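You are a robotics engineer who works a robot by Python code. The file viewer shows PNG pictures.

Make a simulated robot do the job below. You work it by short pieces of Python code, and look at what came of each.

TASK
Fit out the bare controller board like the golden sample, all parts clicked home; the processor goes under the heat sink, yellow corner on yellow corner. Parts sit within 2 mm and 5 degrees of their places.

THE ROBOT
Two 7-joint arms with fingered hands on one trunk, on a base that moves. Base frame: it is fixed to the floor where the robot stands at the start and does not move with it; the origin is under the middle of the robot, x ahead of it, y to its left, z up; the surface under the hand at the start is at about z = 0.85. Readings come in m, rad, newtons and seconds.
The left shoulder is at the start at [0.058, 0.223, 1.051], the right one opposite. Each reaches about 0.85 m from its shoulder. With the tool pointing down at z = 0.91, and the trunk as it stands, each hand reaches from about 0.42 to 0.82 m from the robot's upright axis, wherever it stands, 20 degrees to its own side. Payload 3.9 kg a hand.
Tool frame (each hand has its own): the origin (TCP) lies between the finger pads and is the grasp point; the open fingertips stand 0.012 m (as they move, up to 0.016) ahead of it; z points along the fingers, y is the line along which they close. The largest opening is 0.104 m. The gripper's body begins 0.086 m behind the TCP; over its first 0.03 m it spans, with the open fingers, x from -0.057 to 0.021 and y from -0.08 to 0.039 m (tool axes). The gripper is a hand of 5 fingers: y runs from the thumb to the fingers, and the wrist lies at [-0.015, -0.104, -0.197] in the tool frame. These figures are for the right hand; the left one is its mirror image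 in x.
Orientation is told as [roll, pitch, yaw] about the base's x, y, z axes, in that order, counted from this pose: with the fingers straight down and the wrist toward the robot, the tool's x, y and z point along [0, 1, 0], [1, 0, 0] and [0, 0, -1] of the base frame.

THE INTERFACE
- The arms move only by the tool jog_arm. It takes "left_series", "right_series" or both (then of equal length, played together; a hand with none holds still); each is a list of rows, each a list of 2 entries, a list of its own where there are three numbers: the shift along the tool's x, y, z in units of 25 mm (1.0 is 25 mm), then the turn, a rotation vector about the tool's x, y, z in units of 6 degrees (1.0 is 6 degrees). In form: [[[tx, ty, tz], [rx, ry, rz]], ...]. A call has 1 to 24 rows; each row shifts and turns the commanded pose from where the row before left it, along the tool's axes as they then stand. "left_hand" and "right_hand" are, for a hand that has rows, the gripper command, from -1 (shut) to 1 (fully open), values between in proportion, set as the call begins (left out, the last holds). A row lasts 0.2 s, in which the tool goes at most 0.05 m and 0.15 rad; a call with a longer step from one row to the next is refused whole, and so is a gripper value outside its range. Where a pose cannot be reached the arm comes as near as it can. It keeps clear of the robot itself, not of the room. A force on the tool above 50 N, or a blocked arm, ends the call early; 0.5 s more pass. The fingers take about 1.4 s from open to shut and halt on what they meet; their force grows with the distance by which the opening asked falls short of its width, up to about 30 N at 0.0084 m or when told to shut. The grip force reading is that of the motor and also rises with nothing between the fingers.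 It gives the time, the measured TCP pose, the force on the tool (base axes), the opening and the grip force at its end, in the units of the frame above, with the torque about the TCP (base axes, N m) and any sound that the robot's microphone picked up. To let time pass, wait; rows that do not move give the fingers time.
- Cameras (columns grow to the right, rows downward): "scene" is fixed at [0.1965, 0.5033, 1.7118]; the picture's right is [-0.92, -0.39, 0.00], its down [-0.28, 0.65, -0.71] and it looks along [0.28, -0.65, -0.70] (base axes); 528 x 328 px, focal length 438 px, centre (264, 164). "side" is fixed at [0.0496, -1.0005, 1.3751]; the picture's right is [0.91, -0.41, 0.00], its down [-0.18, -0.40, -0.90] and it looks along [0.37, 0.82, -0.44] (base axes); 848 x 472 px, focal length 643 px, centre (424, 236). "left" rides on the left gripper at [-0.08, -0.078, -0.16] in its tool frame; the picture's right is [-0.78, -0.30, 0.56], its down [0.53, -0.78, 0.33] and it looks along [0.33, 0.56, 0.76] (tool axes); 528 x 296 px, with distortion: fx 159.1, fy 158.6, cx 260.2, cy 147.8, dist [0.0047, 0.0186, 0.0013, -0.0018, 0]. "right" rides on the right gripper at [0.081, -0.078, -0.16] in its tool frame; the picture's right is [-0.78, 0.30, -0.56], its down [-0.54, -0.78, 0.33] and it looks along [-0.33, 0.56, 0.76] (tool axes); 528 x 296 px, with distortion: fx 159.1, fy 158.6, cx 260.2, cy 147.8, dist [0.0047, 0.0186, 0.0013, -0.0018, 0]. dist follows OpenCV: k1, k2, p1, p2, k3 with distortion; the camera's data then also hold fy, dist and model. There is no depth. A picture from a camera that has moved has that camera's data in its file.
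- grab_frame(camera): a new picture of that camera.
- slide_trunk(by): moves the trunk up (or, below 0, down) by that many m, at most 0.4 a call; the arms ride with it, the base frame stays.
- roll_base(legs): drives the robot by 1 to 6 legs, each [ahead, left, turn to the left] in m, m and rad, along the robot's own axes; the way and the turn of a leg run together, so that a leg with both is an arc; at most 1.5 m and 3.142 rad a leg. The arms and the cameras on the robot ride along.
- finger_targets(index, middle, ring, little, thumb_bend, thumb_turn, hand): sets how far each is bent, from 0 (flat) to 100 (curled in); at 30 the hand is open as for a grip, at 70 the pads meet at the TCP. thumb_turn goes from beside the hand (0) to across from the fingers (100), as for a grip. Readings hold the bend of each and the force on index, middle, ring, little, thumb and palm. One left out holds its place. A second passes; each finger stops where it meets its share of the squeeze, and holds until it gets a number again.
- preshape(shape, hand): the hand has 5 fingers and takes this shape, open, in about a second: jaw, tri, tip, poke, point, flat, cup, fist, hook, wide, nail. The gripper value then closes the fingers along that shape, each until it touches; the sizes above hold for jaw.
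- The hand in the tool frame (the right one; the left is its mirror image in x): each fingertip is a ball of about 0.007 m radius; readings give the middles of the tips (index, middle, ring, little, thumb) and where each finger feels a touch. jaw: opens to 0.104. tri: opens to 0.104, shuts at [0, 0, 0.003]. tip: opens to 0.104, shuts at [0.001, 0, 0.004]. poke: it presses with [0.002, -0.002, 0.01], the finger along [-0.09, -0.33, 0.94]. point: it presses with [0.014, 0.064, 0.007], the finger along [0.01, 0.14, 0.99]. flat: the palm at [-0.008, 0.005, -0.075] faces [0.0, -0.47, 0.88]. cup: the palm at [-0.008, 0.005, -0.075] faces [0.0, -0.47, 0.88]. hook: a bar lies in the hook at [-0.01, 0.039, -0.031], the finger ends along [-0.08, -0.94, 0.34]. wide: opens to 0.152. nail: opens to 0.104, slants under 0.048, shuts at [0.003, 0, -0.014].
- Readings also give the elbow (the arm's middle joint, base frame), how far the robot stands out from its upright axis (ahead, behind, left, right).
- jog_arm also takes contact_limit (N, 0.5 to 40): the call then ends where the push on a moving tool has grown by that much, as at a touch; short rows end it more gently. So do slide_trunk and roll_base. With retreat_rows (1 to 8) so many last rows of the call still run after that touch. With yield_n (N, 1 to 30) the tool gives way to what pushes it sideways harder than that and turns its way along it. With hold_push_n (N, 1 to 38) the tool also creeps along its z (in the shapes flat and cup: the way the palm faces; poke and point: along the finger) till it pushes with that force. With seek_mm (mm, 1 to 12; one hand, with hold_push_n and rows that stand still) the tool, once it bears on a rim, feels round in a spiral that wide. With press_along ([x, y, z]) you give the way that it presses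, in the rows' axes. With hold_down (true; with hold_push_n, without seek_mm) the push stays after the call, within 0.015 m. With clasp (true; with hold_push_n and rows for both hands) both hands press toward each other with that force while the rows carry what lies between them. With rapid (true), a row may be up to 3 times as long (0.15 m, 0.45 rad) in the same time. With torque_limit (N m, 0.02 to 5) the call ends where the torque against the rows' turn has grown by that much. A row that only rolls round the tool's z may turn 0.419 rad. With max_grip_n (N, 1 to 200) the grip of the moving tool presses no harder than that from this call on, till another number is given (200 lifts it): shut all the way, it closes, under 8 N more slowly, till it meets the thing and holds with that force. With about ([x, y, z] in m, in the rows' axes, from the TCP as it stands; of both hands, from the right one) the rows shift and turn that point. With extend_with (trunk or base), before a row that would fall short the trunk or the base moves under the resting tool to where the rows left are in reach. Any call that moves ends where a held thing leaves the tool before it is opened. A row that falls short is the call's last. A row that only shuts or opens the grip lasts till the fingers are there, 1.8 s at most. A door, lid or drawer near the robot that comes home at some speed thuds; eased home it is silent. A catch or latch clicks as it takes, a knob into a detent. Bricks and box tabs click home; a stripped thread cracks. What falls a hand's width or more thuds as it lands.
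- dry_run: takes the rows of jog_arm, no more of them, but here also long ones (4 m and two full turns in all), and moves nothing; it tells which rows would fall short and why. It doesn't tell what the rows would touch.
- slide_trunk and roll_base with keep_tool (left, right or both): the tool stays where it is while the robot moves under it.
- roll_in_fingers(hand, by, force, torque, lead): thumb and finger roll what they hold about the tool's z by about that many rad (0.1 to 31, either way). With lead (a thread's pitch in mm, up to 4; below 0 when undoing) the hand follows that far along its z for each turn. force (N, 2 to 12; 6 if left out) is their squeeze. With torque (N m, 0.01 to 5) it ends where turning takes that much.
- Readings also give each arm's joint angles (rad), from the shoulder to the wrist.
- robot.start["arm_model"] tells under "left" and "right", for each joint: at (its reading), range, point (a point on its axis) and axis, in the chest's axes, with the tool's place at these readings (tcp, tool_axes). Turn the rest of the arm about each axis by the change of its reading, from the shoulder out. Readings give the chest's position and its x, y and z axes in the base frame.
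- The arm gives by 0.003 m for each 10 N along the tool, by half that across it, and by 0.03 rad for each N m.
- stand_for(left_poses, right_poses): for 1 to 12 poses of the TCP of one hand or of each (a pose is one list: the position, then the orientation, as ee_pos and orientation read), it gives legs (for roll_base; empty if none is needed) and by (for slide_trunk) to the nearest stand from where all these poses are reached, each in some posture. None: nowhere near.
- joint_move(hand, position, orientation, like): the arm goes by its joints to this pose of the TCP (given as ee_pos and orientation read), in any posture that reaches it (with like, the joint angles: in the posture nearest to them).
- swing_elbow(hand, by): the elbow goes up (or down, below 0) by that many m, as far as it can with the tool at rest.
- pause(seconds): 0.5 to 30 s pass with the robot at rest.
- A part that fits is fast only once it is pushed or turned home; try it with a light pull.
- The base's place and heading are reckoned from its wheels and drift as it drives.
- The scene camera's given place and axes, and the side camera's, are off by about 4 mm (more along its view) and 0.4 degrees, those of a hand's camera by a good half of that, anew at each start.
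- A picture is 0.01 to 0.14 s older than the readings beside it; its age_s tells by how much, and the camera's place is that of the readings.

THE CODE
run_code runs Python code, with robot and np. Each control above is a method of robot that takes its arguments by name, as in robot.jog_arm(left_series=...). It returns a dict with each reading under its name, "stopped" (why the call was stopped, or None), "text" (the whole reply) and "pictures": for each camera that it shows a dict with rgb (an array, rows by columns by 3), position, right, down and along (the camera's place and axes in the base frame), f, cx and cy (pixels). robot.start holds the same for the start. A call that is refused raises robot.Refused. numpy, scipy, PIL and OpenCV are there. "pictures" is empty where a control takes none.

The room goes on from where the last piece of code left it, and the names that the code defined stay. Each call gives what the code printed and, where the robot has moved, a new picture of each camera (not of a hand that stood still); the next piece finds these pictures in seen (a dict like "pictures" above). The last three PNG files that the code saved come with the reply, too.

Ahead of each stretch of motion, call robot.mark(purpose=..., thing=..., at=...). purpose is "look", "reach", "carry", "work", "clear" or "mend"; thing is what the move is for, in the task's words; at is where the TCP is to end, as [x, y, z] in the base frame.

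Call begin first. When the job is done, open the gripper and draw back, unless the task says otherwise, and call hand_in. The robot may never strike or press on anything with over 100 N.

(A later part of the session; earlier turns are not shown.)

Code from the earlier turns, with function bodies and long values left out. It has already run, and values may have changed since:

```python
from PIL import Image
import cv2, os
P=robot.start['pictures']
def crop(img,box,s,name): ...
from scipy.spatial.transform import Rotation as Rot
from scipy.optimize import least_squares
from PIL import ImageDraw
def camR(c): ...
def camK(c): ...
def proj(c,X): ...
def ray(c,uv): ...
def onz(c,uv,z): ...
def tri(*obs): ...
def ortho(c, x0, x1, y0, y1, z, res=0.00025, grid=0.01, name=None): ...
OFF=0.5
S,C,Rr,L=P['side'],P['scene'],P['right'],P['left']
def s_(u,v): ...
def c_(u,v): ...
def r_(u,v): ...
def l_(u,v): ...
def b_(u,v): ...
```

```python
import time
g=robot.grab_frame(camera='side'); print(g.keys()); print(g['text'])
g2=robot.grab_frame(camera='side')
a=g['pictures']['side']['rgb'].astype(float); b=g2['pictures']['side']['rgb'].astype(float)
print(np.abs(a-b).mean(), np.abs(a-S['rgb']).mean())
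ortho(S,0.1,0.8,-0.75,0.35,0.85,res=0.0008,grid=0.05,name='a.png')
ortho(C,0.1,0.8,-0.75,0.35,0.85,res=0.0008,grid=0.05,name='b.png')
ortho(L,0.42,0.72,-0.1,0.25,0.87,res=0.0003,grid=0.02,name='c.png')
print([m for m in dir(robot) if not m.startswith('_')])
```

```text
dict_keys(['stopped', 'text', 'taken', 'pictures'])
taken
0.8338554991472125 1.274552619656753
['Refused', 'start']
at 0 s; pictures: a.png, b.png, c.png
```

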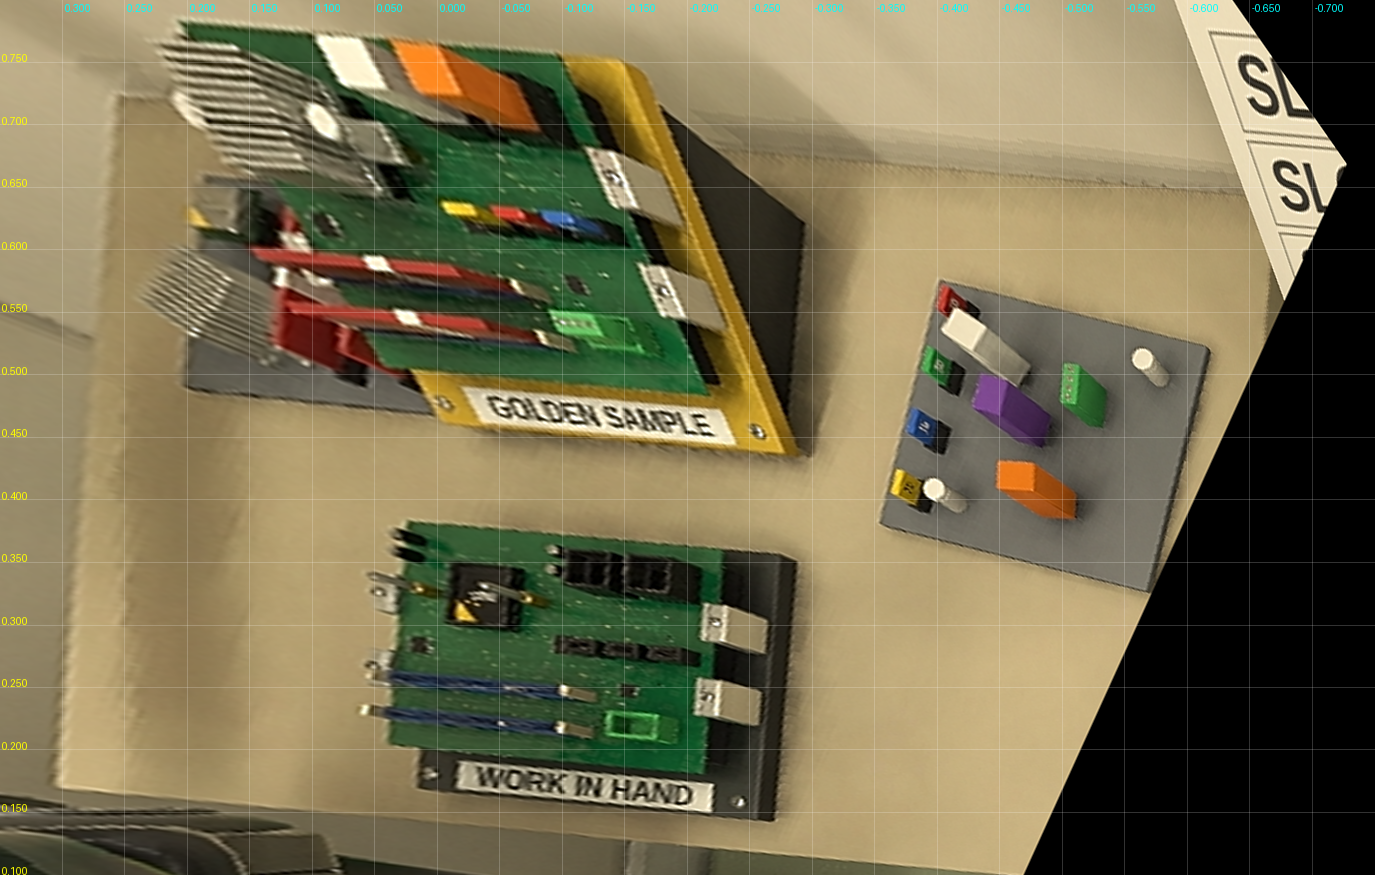

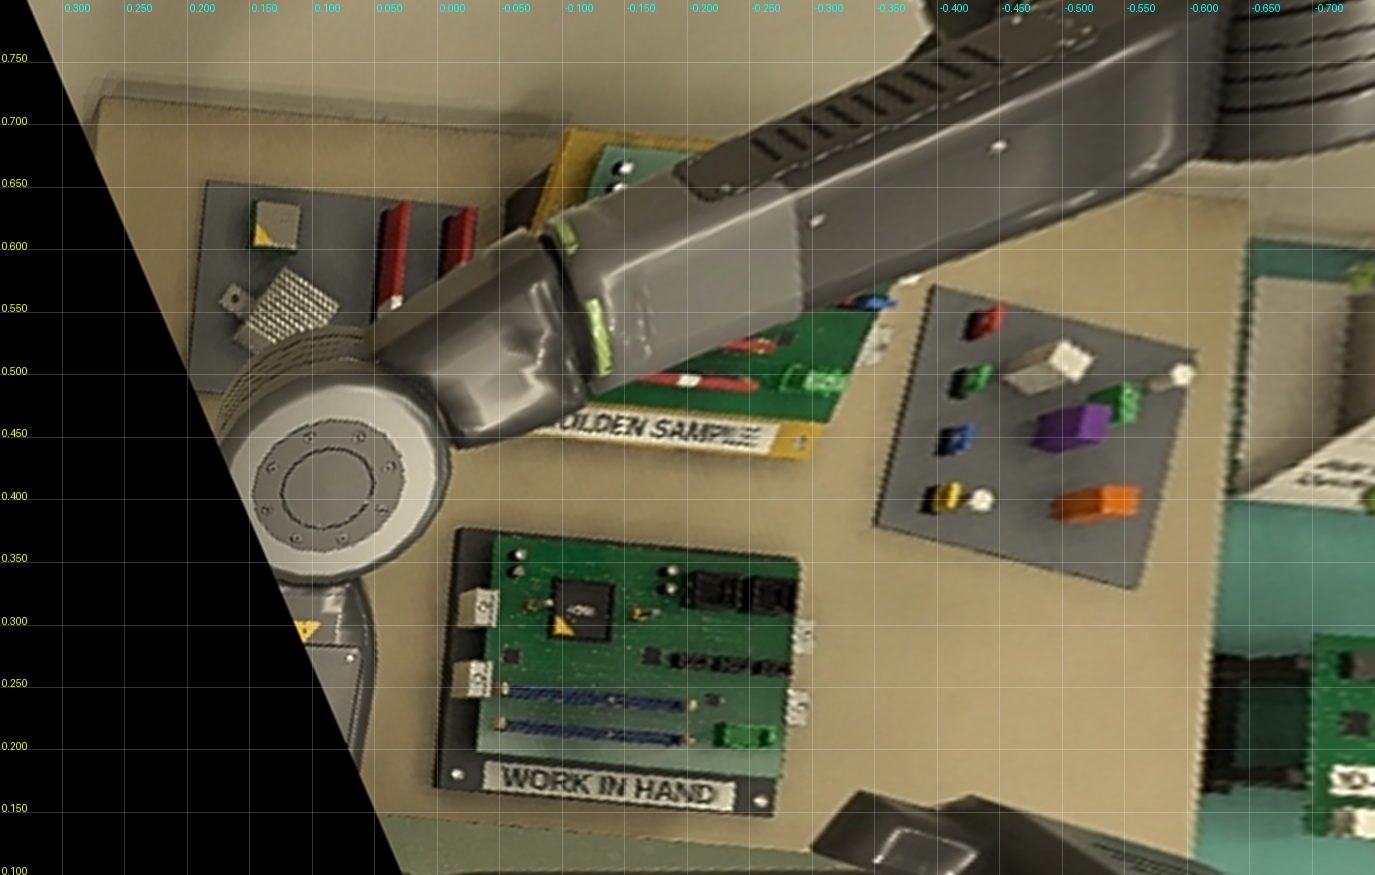

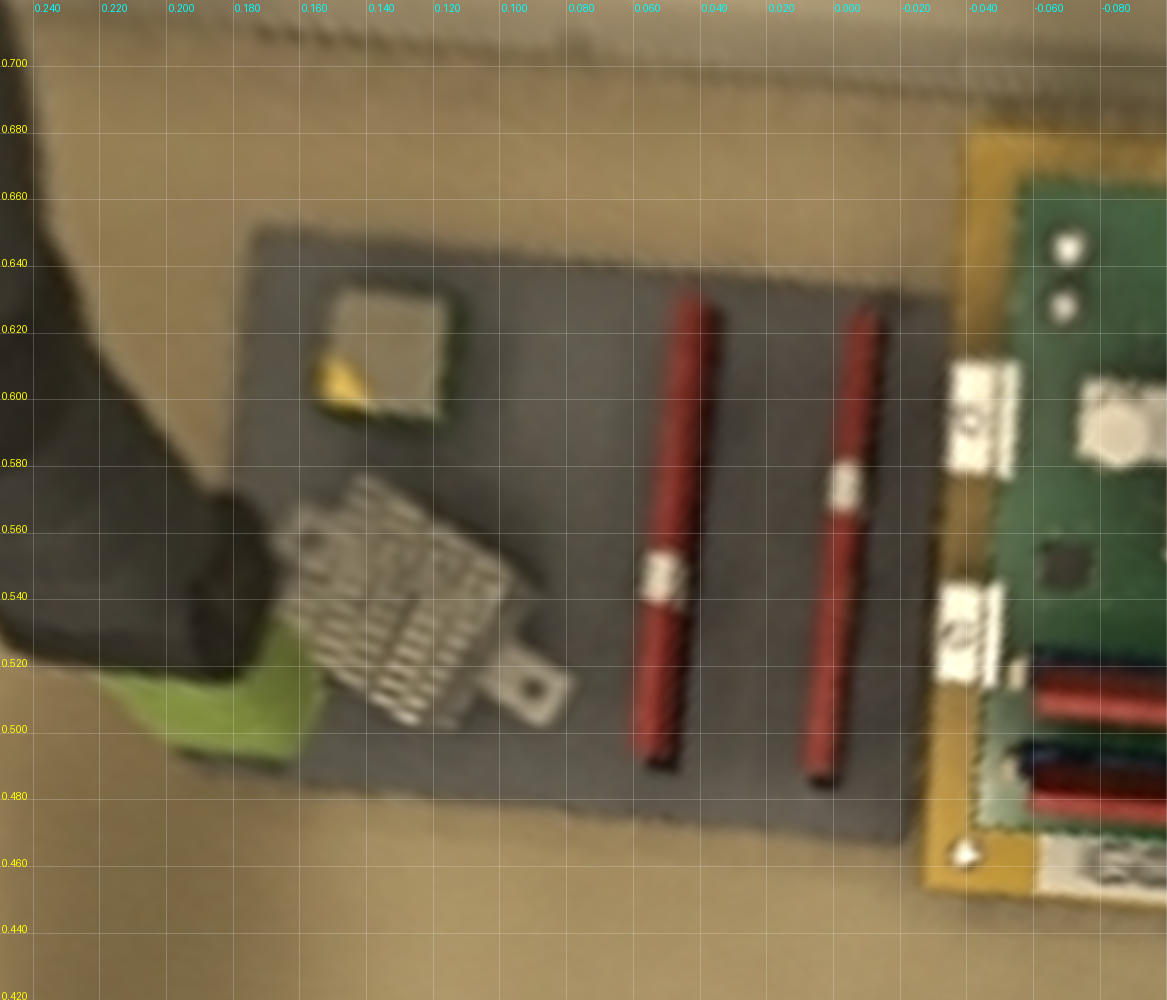

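```python
def g_(u,v): return (380+u/7,160+v/7)
OBS={
'scrNR':dict(side=s_(155,735),scene=c_(1152,506)),
'scrNL':dict(side=s_(83,413),scene=c_(1023,821)),
'baseNR':dict(side=s_(124,768),scene=c_(1174,499)),
'baseNL':dict(side=s_(52,410),scene=c_(1032,848)),
'baseFR':dict(side=s_(718,652),right=r_(692,828)),
'baseFL':dict(scene=c_(686,690),right=r_(135,548),left=l_(675,1013)),
'pcbFL':dict(side=s_(516,311),scene=c_(712,660),right=r_(122,567),left=l_(742,1054)),
'pcbFR':dict(side=s_(682,589),scene=c_(868,384),right=r_(665,828)),
'pcbNR':dict(side=s_(200,675),scene=c_(1127,482)),
'pcbNL':dict(side=s_(123,372),scene=c_(997,785)),
'studR':dict(side=s_(452,388),scene=c_(878,529),right=r_(272,802)),
'capA':dict(side=s_(490,307),scene=c_(747,638),right=r_(103,602),left=l_(815,1110)),
'capB':dict(side=s_(462,313),scene=c_(768,650),right=r_(53,628),left=l_(848,1162)),
'capC':dict(side=s_(556,432),scene=c_(834,496),right=r_(427,752)),
'capD':dict(side=s_(521,438),scene=c_(855,504),right=r_(397,779)),
'clampR1':dict(side=s_(531,614),right=r_(594,946),scene=c_(962,405)),
'clampR2':dict(side=s_(371,640),right=r_(486,1087),scene=c_(1046,437)),
'tr1':dict(side=b_(96,191),scene=c_(858,309),right=r_(822,830)),
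'tr2':dict(side=b_(785,115),scene=c_(631,200),right=r_(980,634)),
'tr3':dict(side=b_(315,797),scene=c_(1005,152),right=r_(1043,1020)),
'tr4':dict(side=b_(1180,668),scene=c_(793,57)),
'nut1':dict(side=b_(261,255),scene=c_(867,228),right=r_(921,846)),
'nut2':dict(side=b_(990,537),scene=c_(806,70)),
'white':dict(side=b_(709,185),scene=c_(756,132),right=r_(1032,738)),
'orange':dict(side=b_(424,388),scene=c_(911,138)),
'purple':dict(side=b_(594,276),scene=c_(826,134)),
'plug':dict(side=b_(770,411),scene=c_(817,107)),
'fY':dict(side=b_(226,187),scene=c_(852,245),right=r_(893,826)),
'fB':dict(side=b_(402,167),scene=c_(795,220),right=r_(932,769)),
'fG':dict(side=b_(576,147),scene=c_(740,192),right=r_(968,722)),
'fR':dict(side=b_(747,128),scene=c_(686,167),right=r_(1001,678)),
'cpu':dict(scene=c_(180,755),right=r_(215,65),left=l_(157,650)),
'gNL':dict(side=g_(172,530),right=r_(332,447),left=l_(563,812)),
'gNR':dict(side=g_(562,1062),right=r_(773,715),scene=c_(760,343)),
'gFR':dict(side=g_(1388,550),right=r_(958,478),left=l_(1033,96)),
'gFL':dict(right=r_(614,194),left=l_(347,430),scene=c_(279,417)),
'gscrL':dict(side=g_(224,523),right=r_(373,445),left=l_(573,782)),
'gscrR':dict(side=g_(584,996),right=r_(770,690),scene=c_(738,341)),
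'gnutR':dict(side=g_(779,264),right=r_(720,388),left=l_(720,425)),
'gnutL':dict(side=g_(640,146),right=r_(580,277),left=l_(497,512)),
'gwhite':dict(side=g_(955,264),right=r_(828,416),left=l_(877,293)),
'gorange':dict(side=g_(1048,340),right=r_(889,467),left=l_(1066,213)),
'glab1':dict(side=g_(410,438),right=r_(577,495),left=l_(834,664),scene=c_(619,408)),
'glab2':dict(side=g_(510,379),right=r_(614,458),left=l_(788,598)),
'gclR1':dict(side=g_(1075,604),right=r_(900,540),left=l_(1198,240)),
'gclR2':dict(side=g_(851,741),right=r_(847,606),left=l_(1341,385)),
'gclL1':dict(right=r_(530,260),left=l_(424,547)),
'gclL2':dict(right=r_(450,325),left=l_(485,655)),
'gpcbNL':dict(side=g_(254,436),right=r_(385,412),left=l_(573,760)),
'gpcbFL':dict(side=g_(813,103),right=r_(617,205),left=l_(381,432)),
'ram1lab':dict(right=r_(295,226),left=l_(318,696),side=g_(360,290),scene=c_(362,655)),
'ram2lab':dict(right=r_(456,278),left=l_(381,608)),
'ram1far':dict(right=r_(445,185),left=l_(269,560),scene=c_(250,601)),
'ram1near':dict(right=r_(172,263),left=l_(360,794),side=g_(188,316)),
'ram2far':dict(left=l_(346,527),scene=c_(300,538)),
'ram2near':dict(right=r_(303,344),left=l_(458,766),side=g_(240,385)),
'tlFL':dict(scene=c_(66,817),left=l_(91,624),side=g_(512,178)),
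'hsEarR':dict(right=r_(128,217),left=l_(285,780)),
}
def pert(c,p):
    d=dict(c); R=Rot.from_rotvec(p[3:6]).as_matrix()
    d['position']=c['position']+p[:3]
    for k in('right','down','along'): d[k]=R@c[k]
    return d
cams=['side','scene','right','left']; sig={'side':(0.004,0.007),'scene':(0.004,0.007),'right':(0.002,0.006),'left':(0.002,0.006)}
names=list(OBS)
X0=np.array([tri(*[(P[k],uv) for k,uv in OBS[n].items()])[0] for n in names])
def res(x):
    cs={k:pert(P[k],x[6*i:6*i+6]) for i,k in enumerate(cams)}
    X=x[24:].reshape(-1,3); r=[]
    for n,p in zip(names,X):
        for k,uv in OBS[n].items(): r+=list((proj(cs[k],p)-uv)/0.5)
    for i,k in enumerate(cams): r+=list(x[6*i:6*i+3]/sig[k][0])+list(x[6*i+3:6*i+6]/sig[k][1])
    return np.array(r)
sol=least_squares(res,np.r_[np.zeros(24),X0.ravel()],loss='soft_l1')
CS={k:pert(P[k],sol.x[6*i:6*i+6]) for i,k in enumerate(cams)}
print(sol.x[:24].reshape(4,6))
W=dict(zip(names,sol.x[24:].reshape(-1,3)))
for n in names: print(n,W[n],{k:np.round(proj(CS[k],W[n])-uv,1).tolist() for k,uv in OBS[n].items()})
```

```text
[[ 0.0018  0.0011 -0.001   0.0022  0.0005  0.0003]
 [-0.001   0.002   0.0052 -0.0071  0.0001 -0.0029]
 [ 0.0008  0.0005 -0.0001 -0.0058 -0.003  -0.0016]
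 [-0.001  -0.0015 -0.0004  0.0013  0.0026  0.    ]]
scrNR [ 0.1568 -0.2587  0.8649] {'side': [-0.1, 0.0], 'scene': [-0.1, -0.1]}
scrNL [ 0.1791 -0.0162  0.8646] {'side': [-0.0, 0.0], 'scene': [-0.0, -0.0]}
baseNR [ 0.1441 -0.271   0.8634] {'side': [0.2, -0.0], 'scene': [0.3, 0.1]}
baseNL [ 0.1692 -0.0042  0.8625] {'side': [0.5, -0.1], 'scene': [0.8, 0.2]}
baseFR [ 0.3509 -0.2883  0.8626] {'side': [-0.1, 0.0], 'right': [0.0, -0.1]}
baseFL [ 0.3753 -0.0221  0.8624] {'scene': [-0.4, 0.0], 'right': [0.0, -0.0], 'left': [0.1, 0.2]}
pcbFL [ 0.3639 -0.0356  0.8829] {'side': [-0.2, 0.1], 'scene': [0.3, -0.6], 'right': [0.0, 0.0], 'left': [-0.5, 0.0]}
pcbFR [ 0.3441 -0.2733  0.8821] {'side': [0.3, 0.0], 'scene': [0.9, -0.0], 'right': [-0.3, -0.2]}
pcbNR [ 0.1747 -0.2559  0.8824] {'side': [0.1, -0.0], 'scene': [0.1, 0.1]}
pcbNL [ 0.1969 -0.0207  0.8822] {'side': [0.1, -0.0], 'scene': [0.1, 0.0]}
studR [ 0.302  -0.1401  0.9086] {'side': [-0.4, 0.1], 'scene': [0.0, -0.2], 'right': [0.0, -0.3]}
capA [ 0.3489 -0.0472  0.8934] {'side': [0.0, -0.1], 'scene': [-0.2, 0.4], 'right': [0.0, -0.1], 'left': [0.3, -0.0]}
capB [ 0.3359 -0.0458  0.8924] {'side': [-0.5, -0.0], 'scene': [-0.2, 0.1], 'right': [0.1, -0.3], 'left': [0.1, 0.0]}
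capC [ 0.336  -0.1646  0.8938] {'side': [-0.0, -0.1], 'scene': [-0.2, 0.0], 'right': [0.0, 0.2]}
capD [ 0.3222 -0.1635  0.8939] {'side': [0.1, -0.1], 'scene': [-0.1, 0.1], 'right': [0.0, 0.2]}
clampR1 [ 0.2859 -0.2755  0.8882] {'side': [-0.2, 0.2], 'right': [-0.2, -0.2], 'scene': [-0.2, -0.9]}
clampR2 [ 0.2304 -0.2702  0.8895] {'side': [-0.2, 0.2], 'right': [-0.2, -0.2], 'scene': [-0.1, -1.4]}
tr1 [ 0.3785 -0.3605  0.8581] {'side': [0.1, -0.0], 'scene': [-0.1, -0.1], 'right': [-0.2, 0.2]}
tr2 [ 0.5703 -0.4081  0.8575] {'side': [-0.1, 0.1], 'scene': [-0.2, -0.9], 'right': [-0.2, -0.1]}
tr3 [ 0.3254 -0.5711  0.8567] {'side': [0.2, -0.1], 'scene': [0.3, -0.0], 'right': [-0.6, 0.2]}
tr4 [ 0.5158 -0.6197  0.8591] {'side': [-0.1, 0.1], 'scene': [-0.3, -0.3]}
nut1 [ 0.3931 -0.4241  0.8756] {'side': [0.0, -0.0], 'scene': [0.0, 0.0], 'right': [-0.0, 0.0]}
nut2 [ 0.4916 -0.5829  0.8756] {'side': [0.1, -0.1], 'scene': [0.3, 0.4]}
white [ 0.4952 -0.4696  0.8964] {'side': [-0.0, -0.0], 'scene': [0.0, 0.3], 'right': [0.3, -0.0]}
orange [ 0.3878 -0.5083  0.8973] {'side': [-0.0, 0.0], 'scene': [-0.0, -0.0]}
purple [ 0.4474 -0.489   0.8967] {'side': [-0.0, 0.0], 'scene': [-0.1, -0.1]}
plug [ 0.4674 -0.5337  0.8826] {'side': [0.1, -0.0], 'scene': [0.1, 0.1]}
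fY [ 0.3967 -0.3987  0.8789] {'side': [-0.0, -0.0], 'scene': [0.0, 0.1], 'right': [0.2, -0.0]}
fB [ 0.4433 -0.4092  0.8781] {'side': [-0.2, 0.1], 'scene': [-0.2, -0.0], 'right': [0.3, -0.1]}
fG [ 0.4893 -0.4216  0.8789] {'side': [-0.2, 0.1], 'scene': [0.0, 0.0], 'right': [0.5, -0.5]}
fR [ 0.536  -0.4331  0.8788] {'side': [-0.2, 0.1], 'scene': [0.0, -0.1], 'right': [0.2, -0.5]}
cpu [0.6102 0.1307 0.8739] {'scene': [-0.2, -0.2], 'right': [-0.1, 0.1], 'left': [0.0, 0.2]}
gNL [ 0.4528 -0.0298  0.8663] {'side': [0.2, 0.1], 'right': [-0.3, -0.2], 'left': [0.4, -0.2]}
gNR [ 0.4288 -0.295   0.8649] {'side': [-0.1, -0.1], 'right': [0.2, 0.3], 'scene': [-0.4, 0.1]}
gFR [ 0.6153 -0.3115  0.9533] {'side': [-0.0, -0.1], 'right': [0.0, 0.7], 'left': [-0.1, -0.1]}
gFL [ 0.6404 -0.0461  0.9523] {'right': [-0.0, 0.0], 'left': [-0.3, -0.5], 'scene': [0.4, 0.2]}
gscrL [ 0.4623 -0.0412  0.8714] {'side': [0.1, 0.2], 'right': [-0.2, -0.3], 'left': [0.3, -0.2]}
gscrR [ 0.4399 -0.2839  0.8721] {'side': [0.2, -0.1], 'right': [-0.0, 0.4], 'scene': [-0.0, 0.3]}
gnutR [ 0.5511 -0.1623  0.9735] {'side': [-0.1, 0.2], 'right': [0.1, -0.4], 'left': [0.1, -0.0]}
gnutL [ 0.5596 -0.0798  0.9729] {'side': [0.3, 0.1], 'right': [-0.1, -0.2], 'left': [0.2, 0.3]}
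gwhite [ 0.563  -0.2183  0.9929] {'side': [0.0, -0.0], 'right': [-0.1, 0.1], 'left': [-0.0, -0.1]}
gorange [ 0.5586 -0.2631  0.993 ] {'side': [0.2, -0.1], 'right': [0.1, -0.1], 'left': [0.1, 0.4]}
glab1 [ 0.4668 -0.1416  0.937 ] {'side': [0.2, -0.1], 'right': [0.3, -0.2], 'left': [0.2, 0.3], 'scene': [-0.1, 0.6]}
glab2 [ 0.491  -0.1437  0.948 ] {'side': [-0.1, 0.1], 'right': [0.1, -0.3], 'left': [0.1, 0.0]}
gclR1 [ 0.5463 -0.2978  0.9487] {'side': [0.0, -0.1], 'right': [0.2, 0.3], 'left': [-0.1, 0.1]}
gclR2 [ 0.4961 -0.2934  0.9252] {'side': [0.1, -0.1], 'right': [0.4, 0.4], 'left': [-0.1, 0.3]}
gclL1 [ 0.5707 -0.0462  0.9429] {'right': [-0.2, 0.1], 'left': [0.0, -0.3]}
gclL2 [ 0.5198 -0.0419  0.9241] {'right': [-0.3, 0.1], 'left': [0.1, -0.4]}
gpcbNL [ 0.4693 -0.0463  0.8975] {'side': [0.4, -0.2], 'right': [-0.1, 1.0], 'left': [-0.2, 0.1]}
gpcbFL [ 0.6209 -0.0595  0.968 ] {'side': [0.2, 0.0], 'right': [-0.1, -0.1], 'left': [0.2, 0.1]}
ram1lab [0.5414 0.0453 0.8903] {'right': [0.0, 0.1], 'left': [-0.1, -0.4], 'side': [0.1, -0.3], 'scene': [0.5, 0.5]}
ram2lab [ 0.5667 -0.0077  0.8914] {'right': [-0.0, 0.0], 'left': [0.0, -0.0]}
ram1far [0.6212 0.0362 0.888 ] {'right': [0.1, 0.0], 'left': [-0.2, 0.3], 'scene': [0.0, -0.0]}
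ram1near [0.4905 0.0496 0.8896] {'right': [0.0, 0.2], 'left': [-0.2, -0.3], 'side': [-0.3, -0.2]}
ram2far [ 0.6167 -0.0135  0.8894] {'left': [-0.1, -0.2], 'scene': [0.2, 0.1]}
ram2near [ 0.4848 -0.0002  0.8901] {'right': [-0.0, 0.4], 'left': [-0.2, -0.1], 'side': [-0.0, -0.2]}
tlFL [0.6553 0.1783 0.8564] {'scene': [-0.4, -0.6], 'left': [-0.1, 0.3], 'side': [-0.3, 0.4]}
hsEarR [0.5134 0.0915 0.8614] {'right': [-0.1, 0.0], 'left': [0.1, -0.2]}
at 0 s; pictures: none, as the robot has not moved
```

```python
R0=np.array([[0,1,0],[1,0,0],[0,0,-1.]]).T  # columns: tool x,y,z in base
def Rof(o): return Rot.from_euler('xyz',o).as_matrix()@R0
def Oof(R): return Rot.from_matrix(R@R0.T).as_euler('xyz')
AM=robot.start['arm_model']
def fk(h,q,full=False):
    m=AM[h]; R=np.eye(3); t=np.zeros(3); pts=[];ax=[]
    for i in range(7):
        a=np.array(m['axis'][i]); a/=np.linalg.norm(a); p=np.array(m['point'][i])
        pts.append(R@p+t); ax.append(R@a)
        Ri=Rot.from_rotvec(a*(q[i]-m['at'][i])).as_matrix()
        t=t+R@(p-Ri@p); R=R@Ri
    T=R@np.array(m['tool_axes']).T; p=R@np.array(m['tcp'])+t
    return (p,T,np.array(pts),np.array(ax)) if full else (p,T)
st=robot.start
cp=np.array(st['chest position']); cR=np.array(st['chest axes']).T
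for h in('left','right'):
    p,T=fk(h,st[h+'_joint angles']); print(cp+cR@p,Oof(cR@T),st[h+'_ee_pos'])
D=np.radians
Lp=[[0.61,0.13,0.87,0,0,D(-3)],[0.54,0.125,0.875,0,0,D(-31)],[0.556,0.043,0.885,0,0,D(-95)],[0.31,-0.095,0.89,0,0,D(-5)],[0.215,-0.1,0.91,0,0,D(-5)],[0.24,-0.1,0.91,0,0,D(-5)]]
Rp=[[0.55,-0.007,0.885,0,0,D(85)],[0.215,-0.1,0.91,0,0,D(-5)],[0.393,-0.424,0.87,0,0,D(-14)],[0.49,-0.583,0.87,0,0,D(-14)],[0.536,-0.433,0.875,0,0,D(76)],[0.397,-0.399,0.875,0,0,D(76)],[0.467,-0.534,0.875,0,0,D(80)],[0.21,-0.22,0.91,0,0,D(-5)],[0.31,-0.055,0.91,0,0,D(-5)],[0.325,-0.24,0.91,0,0,D(-5)]]
for kw in (dict(left_poses=Lp),dict(right_poses=Rp),dict(left_poses=Lp,right_poses=Rp)):
    try: print(robot.stand_for(**kw)['text'])
    except Exception as e: print('ERR',e)
```

```text
[0.5298 0.0222 1.1936] [-0.0005 -0.0004 -0.0001] [0.5321, 0.019, 1.1925]
[ 0.3852 -0.3216  1.158 ] [0.0009 0.0006 0.0003] [0.3851, -0.3252, 1.1569]
legs: [[0.0, 0.0, -0.262]]
by: 0.1
legs: [[-0.15, -0.375, 0.0], [0.0, 0.0, 1.047]]
by: -0.1
legs: None
by: None
at 0 s; pictures: scene, side
```

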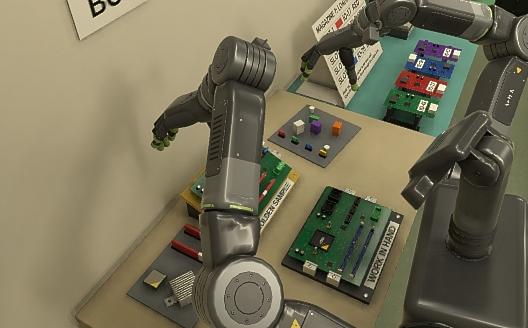

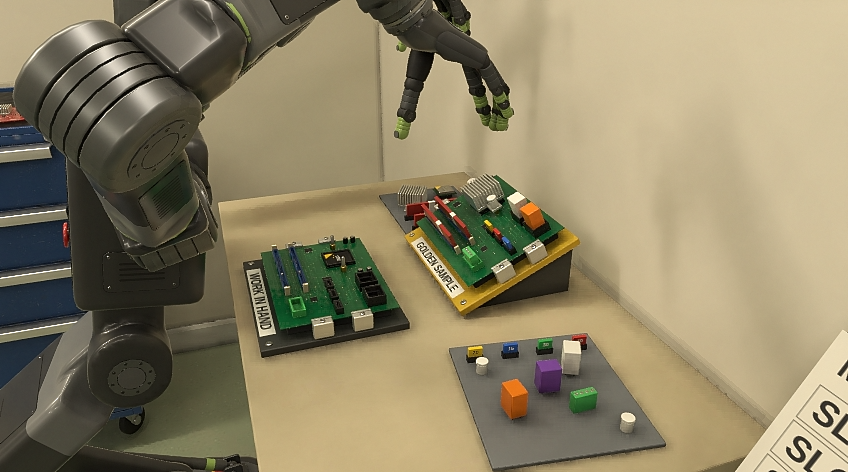

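```python
def rv2R(v):
    return cv2.Rodrigues(np.asarray(v,float))[0]
_A={h:(np.array([np.array(a)/np.linalg.norm(a) for a in AM[h]['axis']]),np.array(AM[h]['point']),np.array(AM[h]['at']),np.array(AM[h]['tool_axes']).T,np.array(AM[h]['tcp']),np.array(AM[h]['range'])) for h in AM}
def fk(h,q,full=False):
    A,Pp,at,T0,tcp,_=_A[h]; R=np.eye(3); t=np.zeros(3); pts=np.empty((7,3));ax=np.empty((7,3))
    for i in range(7):
        pts[i]=R@Pp[i]+t; ax[i]=R@A[i]
        Ri=rv2R(A[i]*(q[i]-at[i])); t=t+R@(Pp[i]-Ri@Pp[i]); R=R@Ri
    T=R@T0; p=R@tcp+t
    return (p,T,pts,ax) if full else (p,T)
def ik(h,p,T,q0,it=60,null=0.1):
    rg=_A[h][5]; q=np.array(q0,float); mid=rg.mean(1); half=(rg[:,1]-rg[:,0])/2
    for k in range(it):
        pp,TT,pts,ax=fk(h,q,True)
        e=np.r_[p-pp,0.3*cv2.Rodrigues(T@TT.T)[0].ravel()]
        J=np.vstack([np.cross(ax,pp-pts).T,0.3*ax.T])
        Ji=J.T@np.linalg.inv(J@J.T+1e-4*np.eye(6))
        g=-((q-mid)/half)**7*null*(3 if k<it-8 else 0)
        dq=Ji@e+(np.eye(7)-Ji@J)@g
        m=np.abs(dq).max(); dq*=min(1,0.3/max(m,1e-9))
        q=np.clip(q+dq,rg[:,0],rg[:,1])
    pp,TT,pts,ax=fk(h,q,True)
    err=np.linalg.norm(p-pp)+0.3*np.linalg.norm(cv2.Rodrigues(T@TT.T)[0])
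    return q,err,np.minimum(q-rg[:,0],rg[:,1]-q).min(),pts
def reach(h,pose,base=(0,0,0),dz=0,q0=None,it=50):
    Rb=rv2R([0,0,base[2]]); 
    p=Rb.T@(np.array(pose[:3])-[base[0],base[1],0]); T=Rb.T@Rof(pose[3:])
    p=cR.T@(p-cp-[0,0,dz]); T=cR.T@T
    return ik(h,p,T,_A[h][2] if q0 is None else q0,it)
t0=time.time()
for h,yaws in (('right',(-5,80)),):
  for dz in (0,0.15):
    for yw in yaws:
        print(h,'yaw',yw,'dz',dz,' y=0.3..-0.5')
        for x in np.arange(0.85,0.19,-0.05):
            row=[]
            for y in np.arange(0.3,-0.51,-0.1):
                q,e,m,pts=reach(h,[x,y,0.89,0,0,D(yw)],dz=dz)
                row.append('%5.2f'%m if e<0.002 else '  -- ')
            print('%.2f'%x,' '.join(row))
print(time.time()-t0)
```

```text
right yaw -5 dz 0  y=0.3..-0.5
0.85   --    --    --    --    --    --    --    --    -- 
0.80   --    --    --    --    --    --    --    --    -- 
0.75   --    --    --    --    --    --    --    --    -- 
0.70   --    --    --    --    --    --   0.05  0.14  0.05
0.65   --    --    --    --    --   0.02  0.16  0.26  0.28
0.60   --    --    --    --    --   0.10  0.25  0.37  0.46
0.55   --    --    --    --    --   0.17  0.35  0.48  0.60
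0.50   --    --    --    --    --   0.23  0.41  0.56  0.79
0.45   --    --    --    --   0.01  0.19  0.24  0.39  0.64
0.40   --    --    --    --   0.01  0.02  0.07  0.24  0.50
0.35   --    --    --    --    --    --    --   0.11  0.39
0.30   --    --    --    --    --    --    --    --   0.29
0.25   --    --    --    --    --    --    --    --   0.23
0.20   --    --    --    --    --    --    --    --   0.07
right yaw 80 dz 0  y=0.3..-0.5
0.85   --    --    --    --    --    --    --    --    -- 
0.80   --    --    --    --    --    --    --    --    -- 
0.75   --    --    --    --    --    --    --    --    -- 
0.70   --    --    --    --    --    --    --    --    -- 
0.65   --    --    --    --    --    --    --    --    -- 
0.60   --    --    --    --    --   0.05  0.05   --    -- 
0.55   --    --    --    --   0.05  0.16  0.18  0.14   -- 
0.50   --    --    --    --   0.14  0.26  0.31  0.30  0.19
0.45   --    --    --    --   0.21  0.37  0.46  0.46  0.41
0.40   --    --    --    --   0.27  0.42  0.56  0.46  0.30
0.35   --    --    --   0.01  0.20  0.24  0.39  0.43  0.27
0.30   --    --    --   0.02  0.03  0.07  0.24  0.34  0.19
0.25   --    --    --    --    --    --   0.11  0.26  0.12
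0.20   --    --    --    --    --    --    --   0.19  0.07
right yaw -5 dz 0.15  y=0.3..-0.5
0.85   --    --    --    --    --    --    --    --    -- 
0.80   --    --    --    --    --    --    --    --    -- 
0.75   --    --    --    --    --    --    --    --    -- 
0.70   --    --    --    --    --    --    --    --    -- 
0.65   --    --    --    --    --    --   0.05  0.08   -- 
0.60   --    --    --    --    --   0.00  0.14  0.21  0.15
0.55   --    --    --    --    --   0.06  0.22  0.32  0.34
0.50   --    --    --    --    --   0.11  0.30  0.45  0.85
0.45   --    --    --    --    --   0.15  0.30  0.45  0.70
0.40   --    --    --    --    --   0.10  0.15  0.31  0.56
0.35   --    --    --    --    --    --   0.00  0.18  0.45
0.30   --    --    --    --    --    --    --   0.08  0.36
0.25   --    --    --    --    --    --    --    --   0.30
0.20   --    --    --    --    --    --    --    --   0.26
right yaw 80 dz 0.15  y=0.3..-0.5
0.85   --    --    --    --    --    --    --    --    -- 
0.80   --    --    --    --    --    --    --    --    -- 
0.75   --    --    --    --    --    --    --    --    -- 
0.70   --    --    --    --    --    --    --    --    -- 
0.65   --    --    --    --    --    --    --    --    -- 
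0.60   --    --    --    --    --    --    --    --    -- 
0.55   --    --    --    --    --    --    --    --    -- 
0.50   --    --    --    --    --   0.01  0.04  0.01   -- 
0.45   --    --    --    --   0.04  0.10  0.16  0.59  0.44
0.40   --    --    --    --   0.11  0.20  0.62  0.62  0.49
0.35   --    --    --    --   0.13  0.31  0.46  0.64  0.52
0.30   --    --    --    --   0.11  0.15  0.31  0.57  0.45
0.25   --    --    --    --    --   0.01  0.18  0.45  0.37
0.20   --    --    --    --    --    --   0.08  0.36  0.30
11.482473134994507
at 0 s; pictures: none, as the robot has not moved
```

```python
def rodv(a,th):
    K=np.array([[0,-a[2],a[1]],[a[2],0,-a[0]],[-a[1],a[0],0]])
    return np.eye(3)+np.sin(th)[:,None,None]*K+(1-np.cos(th))[:,None,None]*(K@K)
def fkv(h,q):
    A,Pp,at,T0,tcp,_=_A[h]; n=len(q); R=np.tile(np.eye(3),(n,1,1)); t=np.zeros((n,3)); pts=np.empty((n,7,3));ax=np.empty((n,7,3))
    for i in range(7):
        pts[:,i]=R@Pp[i]+t; ax[:,i]=R@A[i]
        Ri=rodv(A[i],q[:,i]-at[i]); t=t+np.einsum('nij,nj->ni',R,Pp[i]-Ri@Pp[i]); R=R@Ri
    return R@tcp+t,R@T0,pts,ax
def ikv(h,p,T,q,it=70):
    rg=_A[h][5]; mid=rg.mean(1); half=(rg[:,1]-rg[:,0])/2; q=q.copy()
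    for k in range(it):
        pp,TT,pts,ax=fkv(h,q)
        e=np.c_[p-pp,0.3*Rot.from_matrix(T@TT.transpose(0,2,1)).as_rotvec()]
        J=np.concatenate([np.cross(ax,pp[:,None]-pts),0.3*ax],2).transpose(0,2,1)
        Ji=J.transpose(0,2,1)@np.linalg.inv(J@J.transpose(0,2,1)+1e-4*np.eye(6))
        g=(np.exp(-(q-rg[:,0])/0.15)-np.exp(-(rg[:,1]-q)/0.15))*(0.3 if k<it-8 else 0)
        dq=np.einsum('nij,nj->ni',Ji,e)+np.einsum('nij,nj->ni',np.eye(7)-Ji@J,g)
        dq*=np.minimum(1,0.3/np.maximum(np.abs(dq).max(1),1e-9))[:,None]
        q=np.clip(q+dq,rg[:,0],rg[:,1])
    pp,TT,pts,ax=fkv(h,q)
    err=np.linalg.norm(p-pp,axis=1)+0.3*Rot.from_matrix(T@TT.transpose(0,2,1)).magnitude()
    return q,err,np.minimum(q-rg[:,0],rg[:,1]-q).min(1),pts
def tochest(pose,base=(0,0,0),dz=0):
    Rb=rv2R([0,0,base[2]]); p=Rb.T@(np.array(pose[:3])-[base[0],base[1],0]); T=Rb.T@Rof(pose[3:])
    return cR.T@(p-cp-[0,0,dz]), cR.T@T
rng=np.random.default_rng(0)
def allsol(h,pose,base=(0,0,0),dz=0,n=60):
    p,T=tochest(pose,base,dz); rg=_A[h][5]
    q=rng.uniform(rg[:,0],rg[:,1],(n,7))
    q,e,m,pts=ikv(h,np.tile(p,(n,1)),np.tile(T,(n,1,1)),q)
    ok=e<0.002; out=[]
    for i in np.argsort(-m):
        if ok[i] and all(np.abs(q[i]-o[0]).max()>0.6 for o in out): out.append((q[i],m[i],cp+[0,0,dz]+cR@pts[i,3]))
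    return out
for h,pose in (('right',[0.5,-0.2,0.89,0,0,0]),('right',[0.5,0,0.89,0,0,0]),('right',[0.35,-0.1,0.89,0,0,0]),('left',[0.5,0.2,0.89,0,0,0]),('left',[0.5,0,0.89,0,0,0]),('left',[0.35,0.1,0.89,0,0,0])):
    print(h,pose)
    for o in allsol(h,pose): print('  ',np.round(o[0],2),round(o[1],2),np.round(o[2],2))
```

```text
right [0.5, -0.2, 0.89, 0, 0, 0]
   [ 2.25  0.92 -2.06  2.13 -1.99  1.13 -1.81] 0.38 [ 0.25 -0.47  1.15]
   [ 1.57  0.95 -1.24  2.13 -2.14  1.51 -2.02] 0.38 [ 0.26 -0.48  1.02]
   [ 2.17  0.95 -1.96  2.13  1.14 -1.18  1.3 ] 0.38 [ 0.25 -0.48  1.13]
   [ 1.63  0.97 -1.32  2.13  1.02 -1.47  1.14] 0.38 [ 0.26 -0.48  1.03]
   [-0.77  2.27  0.92  2.13 -1.96  1.04 -1.77] 0.3 [ 0.24 -0.46  1.17]
   [-0.76  2.27  0.92  2.13  1.18 -1.03  1.38] 0.29 [ 0.24 -0.46  1.18]
right [0.5, 0, 0.89, 0, 0, 0]
   [ 2.03  0.34 -1.77  1.91 -2.    1.4  -1.5 ] 0.61 [ 0.36 -0.31  1.14]
   [ 2.14  0.31 -1.89  1.91  1.21 -1.29  1.69] 0.61 [ 0.35 -0.3   1.17]
right [0.35, -0.1, 0.89, 0, 0, 0]
left [0.5, 0.2, 0.89, 0, 0, 0]
   [ 1.43  0.91 -1.08  2.13 -2.18  1.59 -2.07] 0.38 [0.26 0.47 1.  ]
   [ 2.17  0.94 -1.95  2.13 -2.01  1.18 -1.83] 0.38 [0.25 0.48 1.13]
   [ 1.39  0.9  -1.03  2.13  0.94 -1.61  1.05] 0.38 [0.27 0.47 0.99]
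   [ 2.17  0.94 -1.96  2.13  1.14 -1.18  1.31] 0.38 [0.25 0.48 1.13]
   [-0.76  2.28  0.92  2.13  1.18 -1.03  1.38] 0.29 [0.25 0.46 1.18]
   [-0.75  2.28  0.91  2.13 -1.96  1.03 -1.76] 0.28 [0.25 0.46 1.18]
left [0.5, 0, 0.89, 0, 0, 0]
   [ 2.03  0.33 -1.78  1.9  -1.99  1.39 -1.49] 0.61 [0.36 0.31 1.14]
   [ 2.18  0.29 -1.94  1.9   1.23 -1.24  1.71] 0.61 [0.35 0.3  1.18]
left [0.35, 0.1, 0.89, 0, 0, 0]
at 0 s; pictures: none, as the robot has not moved
```

```python
QG={'right':np.array([2.15,0.8,-1.95,2.0,1.15,-1.2,1.3]),'left':np.array([2.15,0.8,-1.95,2.0,-2.0,1.2,-1.8])}
def rmap(h,yw,dz,q0,ys=np.arange(0.4,-0.61,-0.1),z=0.89):
    xs=np.arange(0.85,0.19,-0.05)
    PT=[tochest([x,y,z,0,0,D(yw)],dz=dz) for x in xs for y in ys]
    q,e,m,pts=ikv(h,np.array([a for a,b in PT]),np.array([b for a,b in PT]),np.tile(q0,(len(PT),1)),it=100)
    print(h,'yaw',yw,'dz',dz); print('    ',' '.join('%5.1f'%y for y in ys))
    for i,x in enumerate(xs):
        print('%.2f'%x,' '.join('%5.2f'%m[i*len(ys)+j] if e[i*len(ys)+j]<0.002 else '  -- ' for j in range(len(ys))))
for dz in (0,0.15):
  for yw in (-5,80,-95):
    rmap('right',yw,dz,QG['right'])
```

```text
right yaw -5 dz 0
       0.4   0.3   0.2   0.1   0.0  -0.1  -0.2  -0.3  -0.4  -0.5  -0.6
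0.85   --    --    --    --    --    --    --    --    --    --    -- 
0.80   --    --    --    --    --    --    --    --    --    --    -- 
0.75   --    --    --    --   0.23  0.57  0.78  0.78  0.53   --    -- 
0.70   --    --    --   0.08  0.46  0.73  0.77  0.77  0.78  0.63   -- 
0.65   --    --    --   0.27  0.57  0.76  0.76  0.76  0.76  0.77  0.46
0.60   --    --    --   0.35  0.64  0.75  0.75  0.76  0.76  0.76  0.77
0.55   --    --   0.07  0.39  0.67  0.64  0.57  0.60  0.74  0.76  0.76
0.50   --    --   0.10  0.40  0.62  0.45  0.38  0.41  0.56  0.77  0.77
0.45   --    --   0.10  0.38  0.46  0.27  0.19  0.24  0.39  0.64  0.78
0.40   --    --   0.08  0.35  0.32  0.11  0.02  0.07  0.24  0.50  0.75
0.35   --    --   0.03  0.29  0.19   --    --    --   0.11  0.39  0.61
0.30   --    --    --   0.22  0.08   --    --    --    --   0.29  0.47
0.25   --    --    --   0.13  0.01   --    --    --    --   0.23  0.33
0.20   --    --    --   0.03   --    --    --    --    --   0.09  0.20
right yaw 80 dz 0
       0.4   0.3   0.2   0.1   0.0  -0.1  -0.2  -0.3  -0.4  -0.5  -0.6
0.85   --    --    --    --    --    --    --    --    --    --    -- 
0.80   --    --    --    --    --    --    --    --    --    --    -- 
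0.75   --    --    --    --    --    --    --    --    --    --    -- 
0.70   --    --    --    --    --    --    --    --    --    --    -- 
0.65   --    --    --   0.20  0.56  0.75  0.65  0.48   --    --    -- 
0.60   --    --   0.06  0.46  0.73  0.78  0.72  0.61  0.42   --    -- 
0.55   --    --   0.26  0.58  0.84  0.81  0.73  0.66  0.52  0.26   -- 
0.50   --    --   0.35  0.65  0.85  0.79  0.75  0.67  0.58  0.37   -- 
0.45   --   0.07  0.40  0.70  0.65  0.58  0.61  0.69  0.60  0.41  0.15
0.40   --   0.10  0.42  0.63  0.46  0.38  0.42  0.56  0.59  0.40  0.21
0.35   --   0.11  0.41  0.47  0.28  0.20  0.24  0.39  0.55  0.36  0.17
0.30   --   0.09  0.38  0.32  0.12  0.03  0.07  0.24  0.50  0.35  0.17
0.25   --   0.04  0.33  0.19   --    --    --   0.11  0.39  0.38  0.28
0.20   --    --   0.24  0.09   --    --    --    --   0.30  0.41  0.32
right yaw -95 dz 0
       0.4   0.3   0.2   0.1   0.0  -0.1  -0.2  -0.3  -0.4  -0.5  -0.6
0.85   --    --    --    --    --    --    --    --    --    --    -- 
0.80   --    --    --    --    --    --    --    --    --    --    -- 
0.75   --    --    --    --    --    --    --    --    --    --    -- 
0.70   --    --    --    --    --    --    --    --    --    --    -- 
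0.65   --    --    --    --    --   0.12  0.23  0.28  0.33  0.41   -- 
0.60   --    --    --    --    --   0.20  0.26  0.28  0.30  0.36  0.47
0.55   --    --    --    --   0.14  0.26  0.28  0.27  0.27  0.31  0.40
0.50   --    --    --    --   0.19  0.25  0.30  0.26  0.23  0.25  0.34
0.45   --    --    --    --   0.15  0.16  0.18  0.24  0.19  0.18  0.26
0.40   --    --    --    --   0.09  0.11  0.08  0.20  0.12  0.09  0.18
0.35   --    --    --    --   0.05  0.09  0.03  0.09  0.05   --   0.15
0.30   --    --    --    --   0.01  0.05  0.01   --    --   0.21  0.30
0.25   --    --    --    --   0.00  0.00   --    --    --   0.08  0.35
0.20   --    --    --    --    --    --    --    --    --    --   0.26
right yaw -5 dz 0.15
       0.4   0.3   0.2   0.1   0.0  -0.1  -0.2  -0.3  -0.4  -0.5  -0.6
0.85   --    --    --    --    --    --    --    --    --    --    -- 
0.80   --    --    --    --    --    --    --    --    --    --    -- 
0.75   --    --    --    --    --   0.52  0.74  0.69  0.37   --    -- 
0.70   --    --    --    --   0.43  0.70  0.75  0.75  0.75  0.51   -- 
0.65   --    --    --   0.24  0.55  0.73  0.73  0.73  0.73  0.74  0.21
0.60   --    --    --   0.33  0.62  0.71  0.72  0.73  0.73  0.73  0.77
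0.55   --    --   0.05  0.38  0.66  0.69  0.63  0.66  0.72  0.72  0.73
0.50   --    --   0.10  0.39  0.63  0.51  0.44  0.48  0.62  0.71  0.71
0.45   --    --   0.11  0.37  0.52  0.34  0.27  0.30  0.45  0.69  0.68
0.40   --    --   0.09  0.33  0.38  0.19  0.10  0.15  0.31  0.56  0.65
0.35   --    --   0.04  0.26  0.26  0.05   --   0.00  0.18  0.45  0.62
0.30   --    --    --   0.17  0.16   --    --    --   0.08  0.36  0.51
0.25   --    --    --   0.07  0.09   --    --    --    --   0.30  0.39
0.20   --    --    --    --   0.05   --    --    --    --   0.26  0.30
right yaw 80 dz 0.15
       0.4   0.3   0.2   0.1   0.0  -0.1  -0.2  -0.3  -0.4  -0.5  -0.6
0.85   --    --    --    --    --    --    --    --    --    --    -- 
0.80   --    --    --    --    --    --    --    --    --    --    -- 
0.75   --    --    --    --    --    --    --    --    --    --    -- 
0.70   --    --    --    --    --    --    --    --    --    --    -- 
0.65   --    --    --    --   0.51  0.73  0.67  0.32   --    --    -- 
0.60   --    --    --   0.43  0.70  0.82  0.74  0.68  0.48   --    -- 
0.55   --    --   0.23  0.55  0.81  0.82  0.77  0.68  0.62  0.11   -- 
0.50   --    --   0.33  0.62  0.72  0.74  0.78  0.69  0.60  0.57   -- 
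0.45   --   0.05  0.38  0.65  0.67  0.64  0.67  0.74  0.61  0.53  0.18
0.40   --   0.09  0.40  0.67  0.52  0.45  0.48  0.62  0.64  0.53  0.44
0.35   --   0.11  0.40  0.53  0.35  0.27  0.31  0.46  0.68  0.57  0.46
0.30   --   0.10  0.38  0.39  0.19  0.11  0.15  0.31  0.57  0.62  0.50
0.25   --   0.07  0.34  0.27  0.05   --   0.01  0.18  0.45  0.60  0.53
0.20   --   0.03  0.29  0.17   --    --    --   0.08  0.36  0.52  0.51
right yaw -95 dz 0.15
       0.4   0.3   0.2   0.1   0.0  -0.1  -0.2  -0.3  -0.4  -0.5  -0.6
0.85   --    --    --    --    --    --    --    --    --    --    -- 
0.80   --    --    --    --    --    --    --    --    --    --    -- 
0.75   --    --    --    --    --    --    --    --    --    --    -- 
0.70   --    --    --    --    --    --    --    --    --    --    -- 
0.65   --    --    --    --    --    --   0.35  0.41  0.48  0.44   -- 
0.60   --    --    --    --    --   0.29  0.35  0.39  0.44  0.53  0.58
0.55   --    --    --    --   0.15  0.27  0.32  0.36  0.40  0.48  0.63
0.50   --    --    --    --   0.13  0.10  0.15  0.31  0.36  0.44  0.58
0.45   --    --    --    --   0.00   --   0.00  0.18  0.32  0.40  0.55
0.40   --    --    --    --    --    --    --   0.07  0.27  0.36  0.53
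0.35   --    --    --    --    --    --    --    --   0.22  0.33  0.52
0.30   --    --    --    --    --    --    --    --   0.13  0.28  0.53
0.25   --    --    --    --    --    --    --    --    --   0.16  0.42
0.20   --    --    --    --    --    --    --    --    --   0.05  0.33
at 0 s; pictures: none, as the robot has not moved
```

```python
def side_by(ims,name):
    w=sum(i.width for i in ims); h=max(i.height for i in ims); o=Image.new('RGB',(w,h)); x=0
    for i in ims: o.paste(i,(x,0)); x+=i.width
    o.save(name)
def avg(cam,n=8):
    ps=[robot.grab_frame(camera=cam)['pictures'][cam] for _ in range(n)]
    d=dict(ps[-1]); d['rgb']=np.clip(np.mean([p['rgb'].astype(float) for p in ps],0)+0.5,0,255).astype(np.uint8); return d
for k in cams: CS[k]['rgb']=avg(k)['rgb']
CS0={k:dict(v) for k,v in CS.items()}
side_by([ortho(CS['side'],0.36,0.56,-0.6,-0.38,z,res=0.00028,grid=0.02) for z in (0.8965,0.879)],'a.png')
side_by([ortho(CS[k],0.17,0.38,-0.29,-0.01,0.892,res=0.00035,grid=0.02) for k in ('side','right')],'b.png')
crop(CS['side']['rgb'],(255,225,405,345),10,'c.png')
print(onz(S,(133,430),0),onz(S,(200,465),0.05))
```

```text
[-0.1335  0.7177  0.    ] [0.0331 0.435  0.05  ]
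at 0 s; pictures: a.png, b.png, c.png
```

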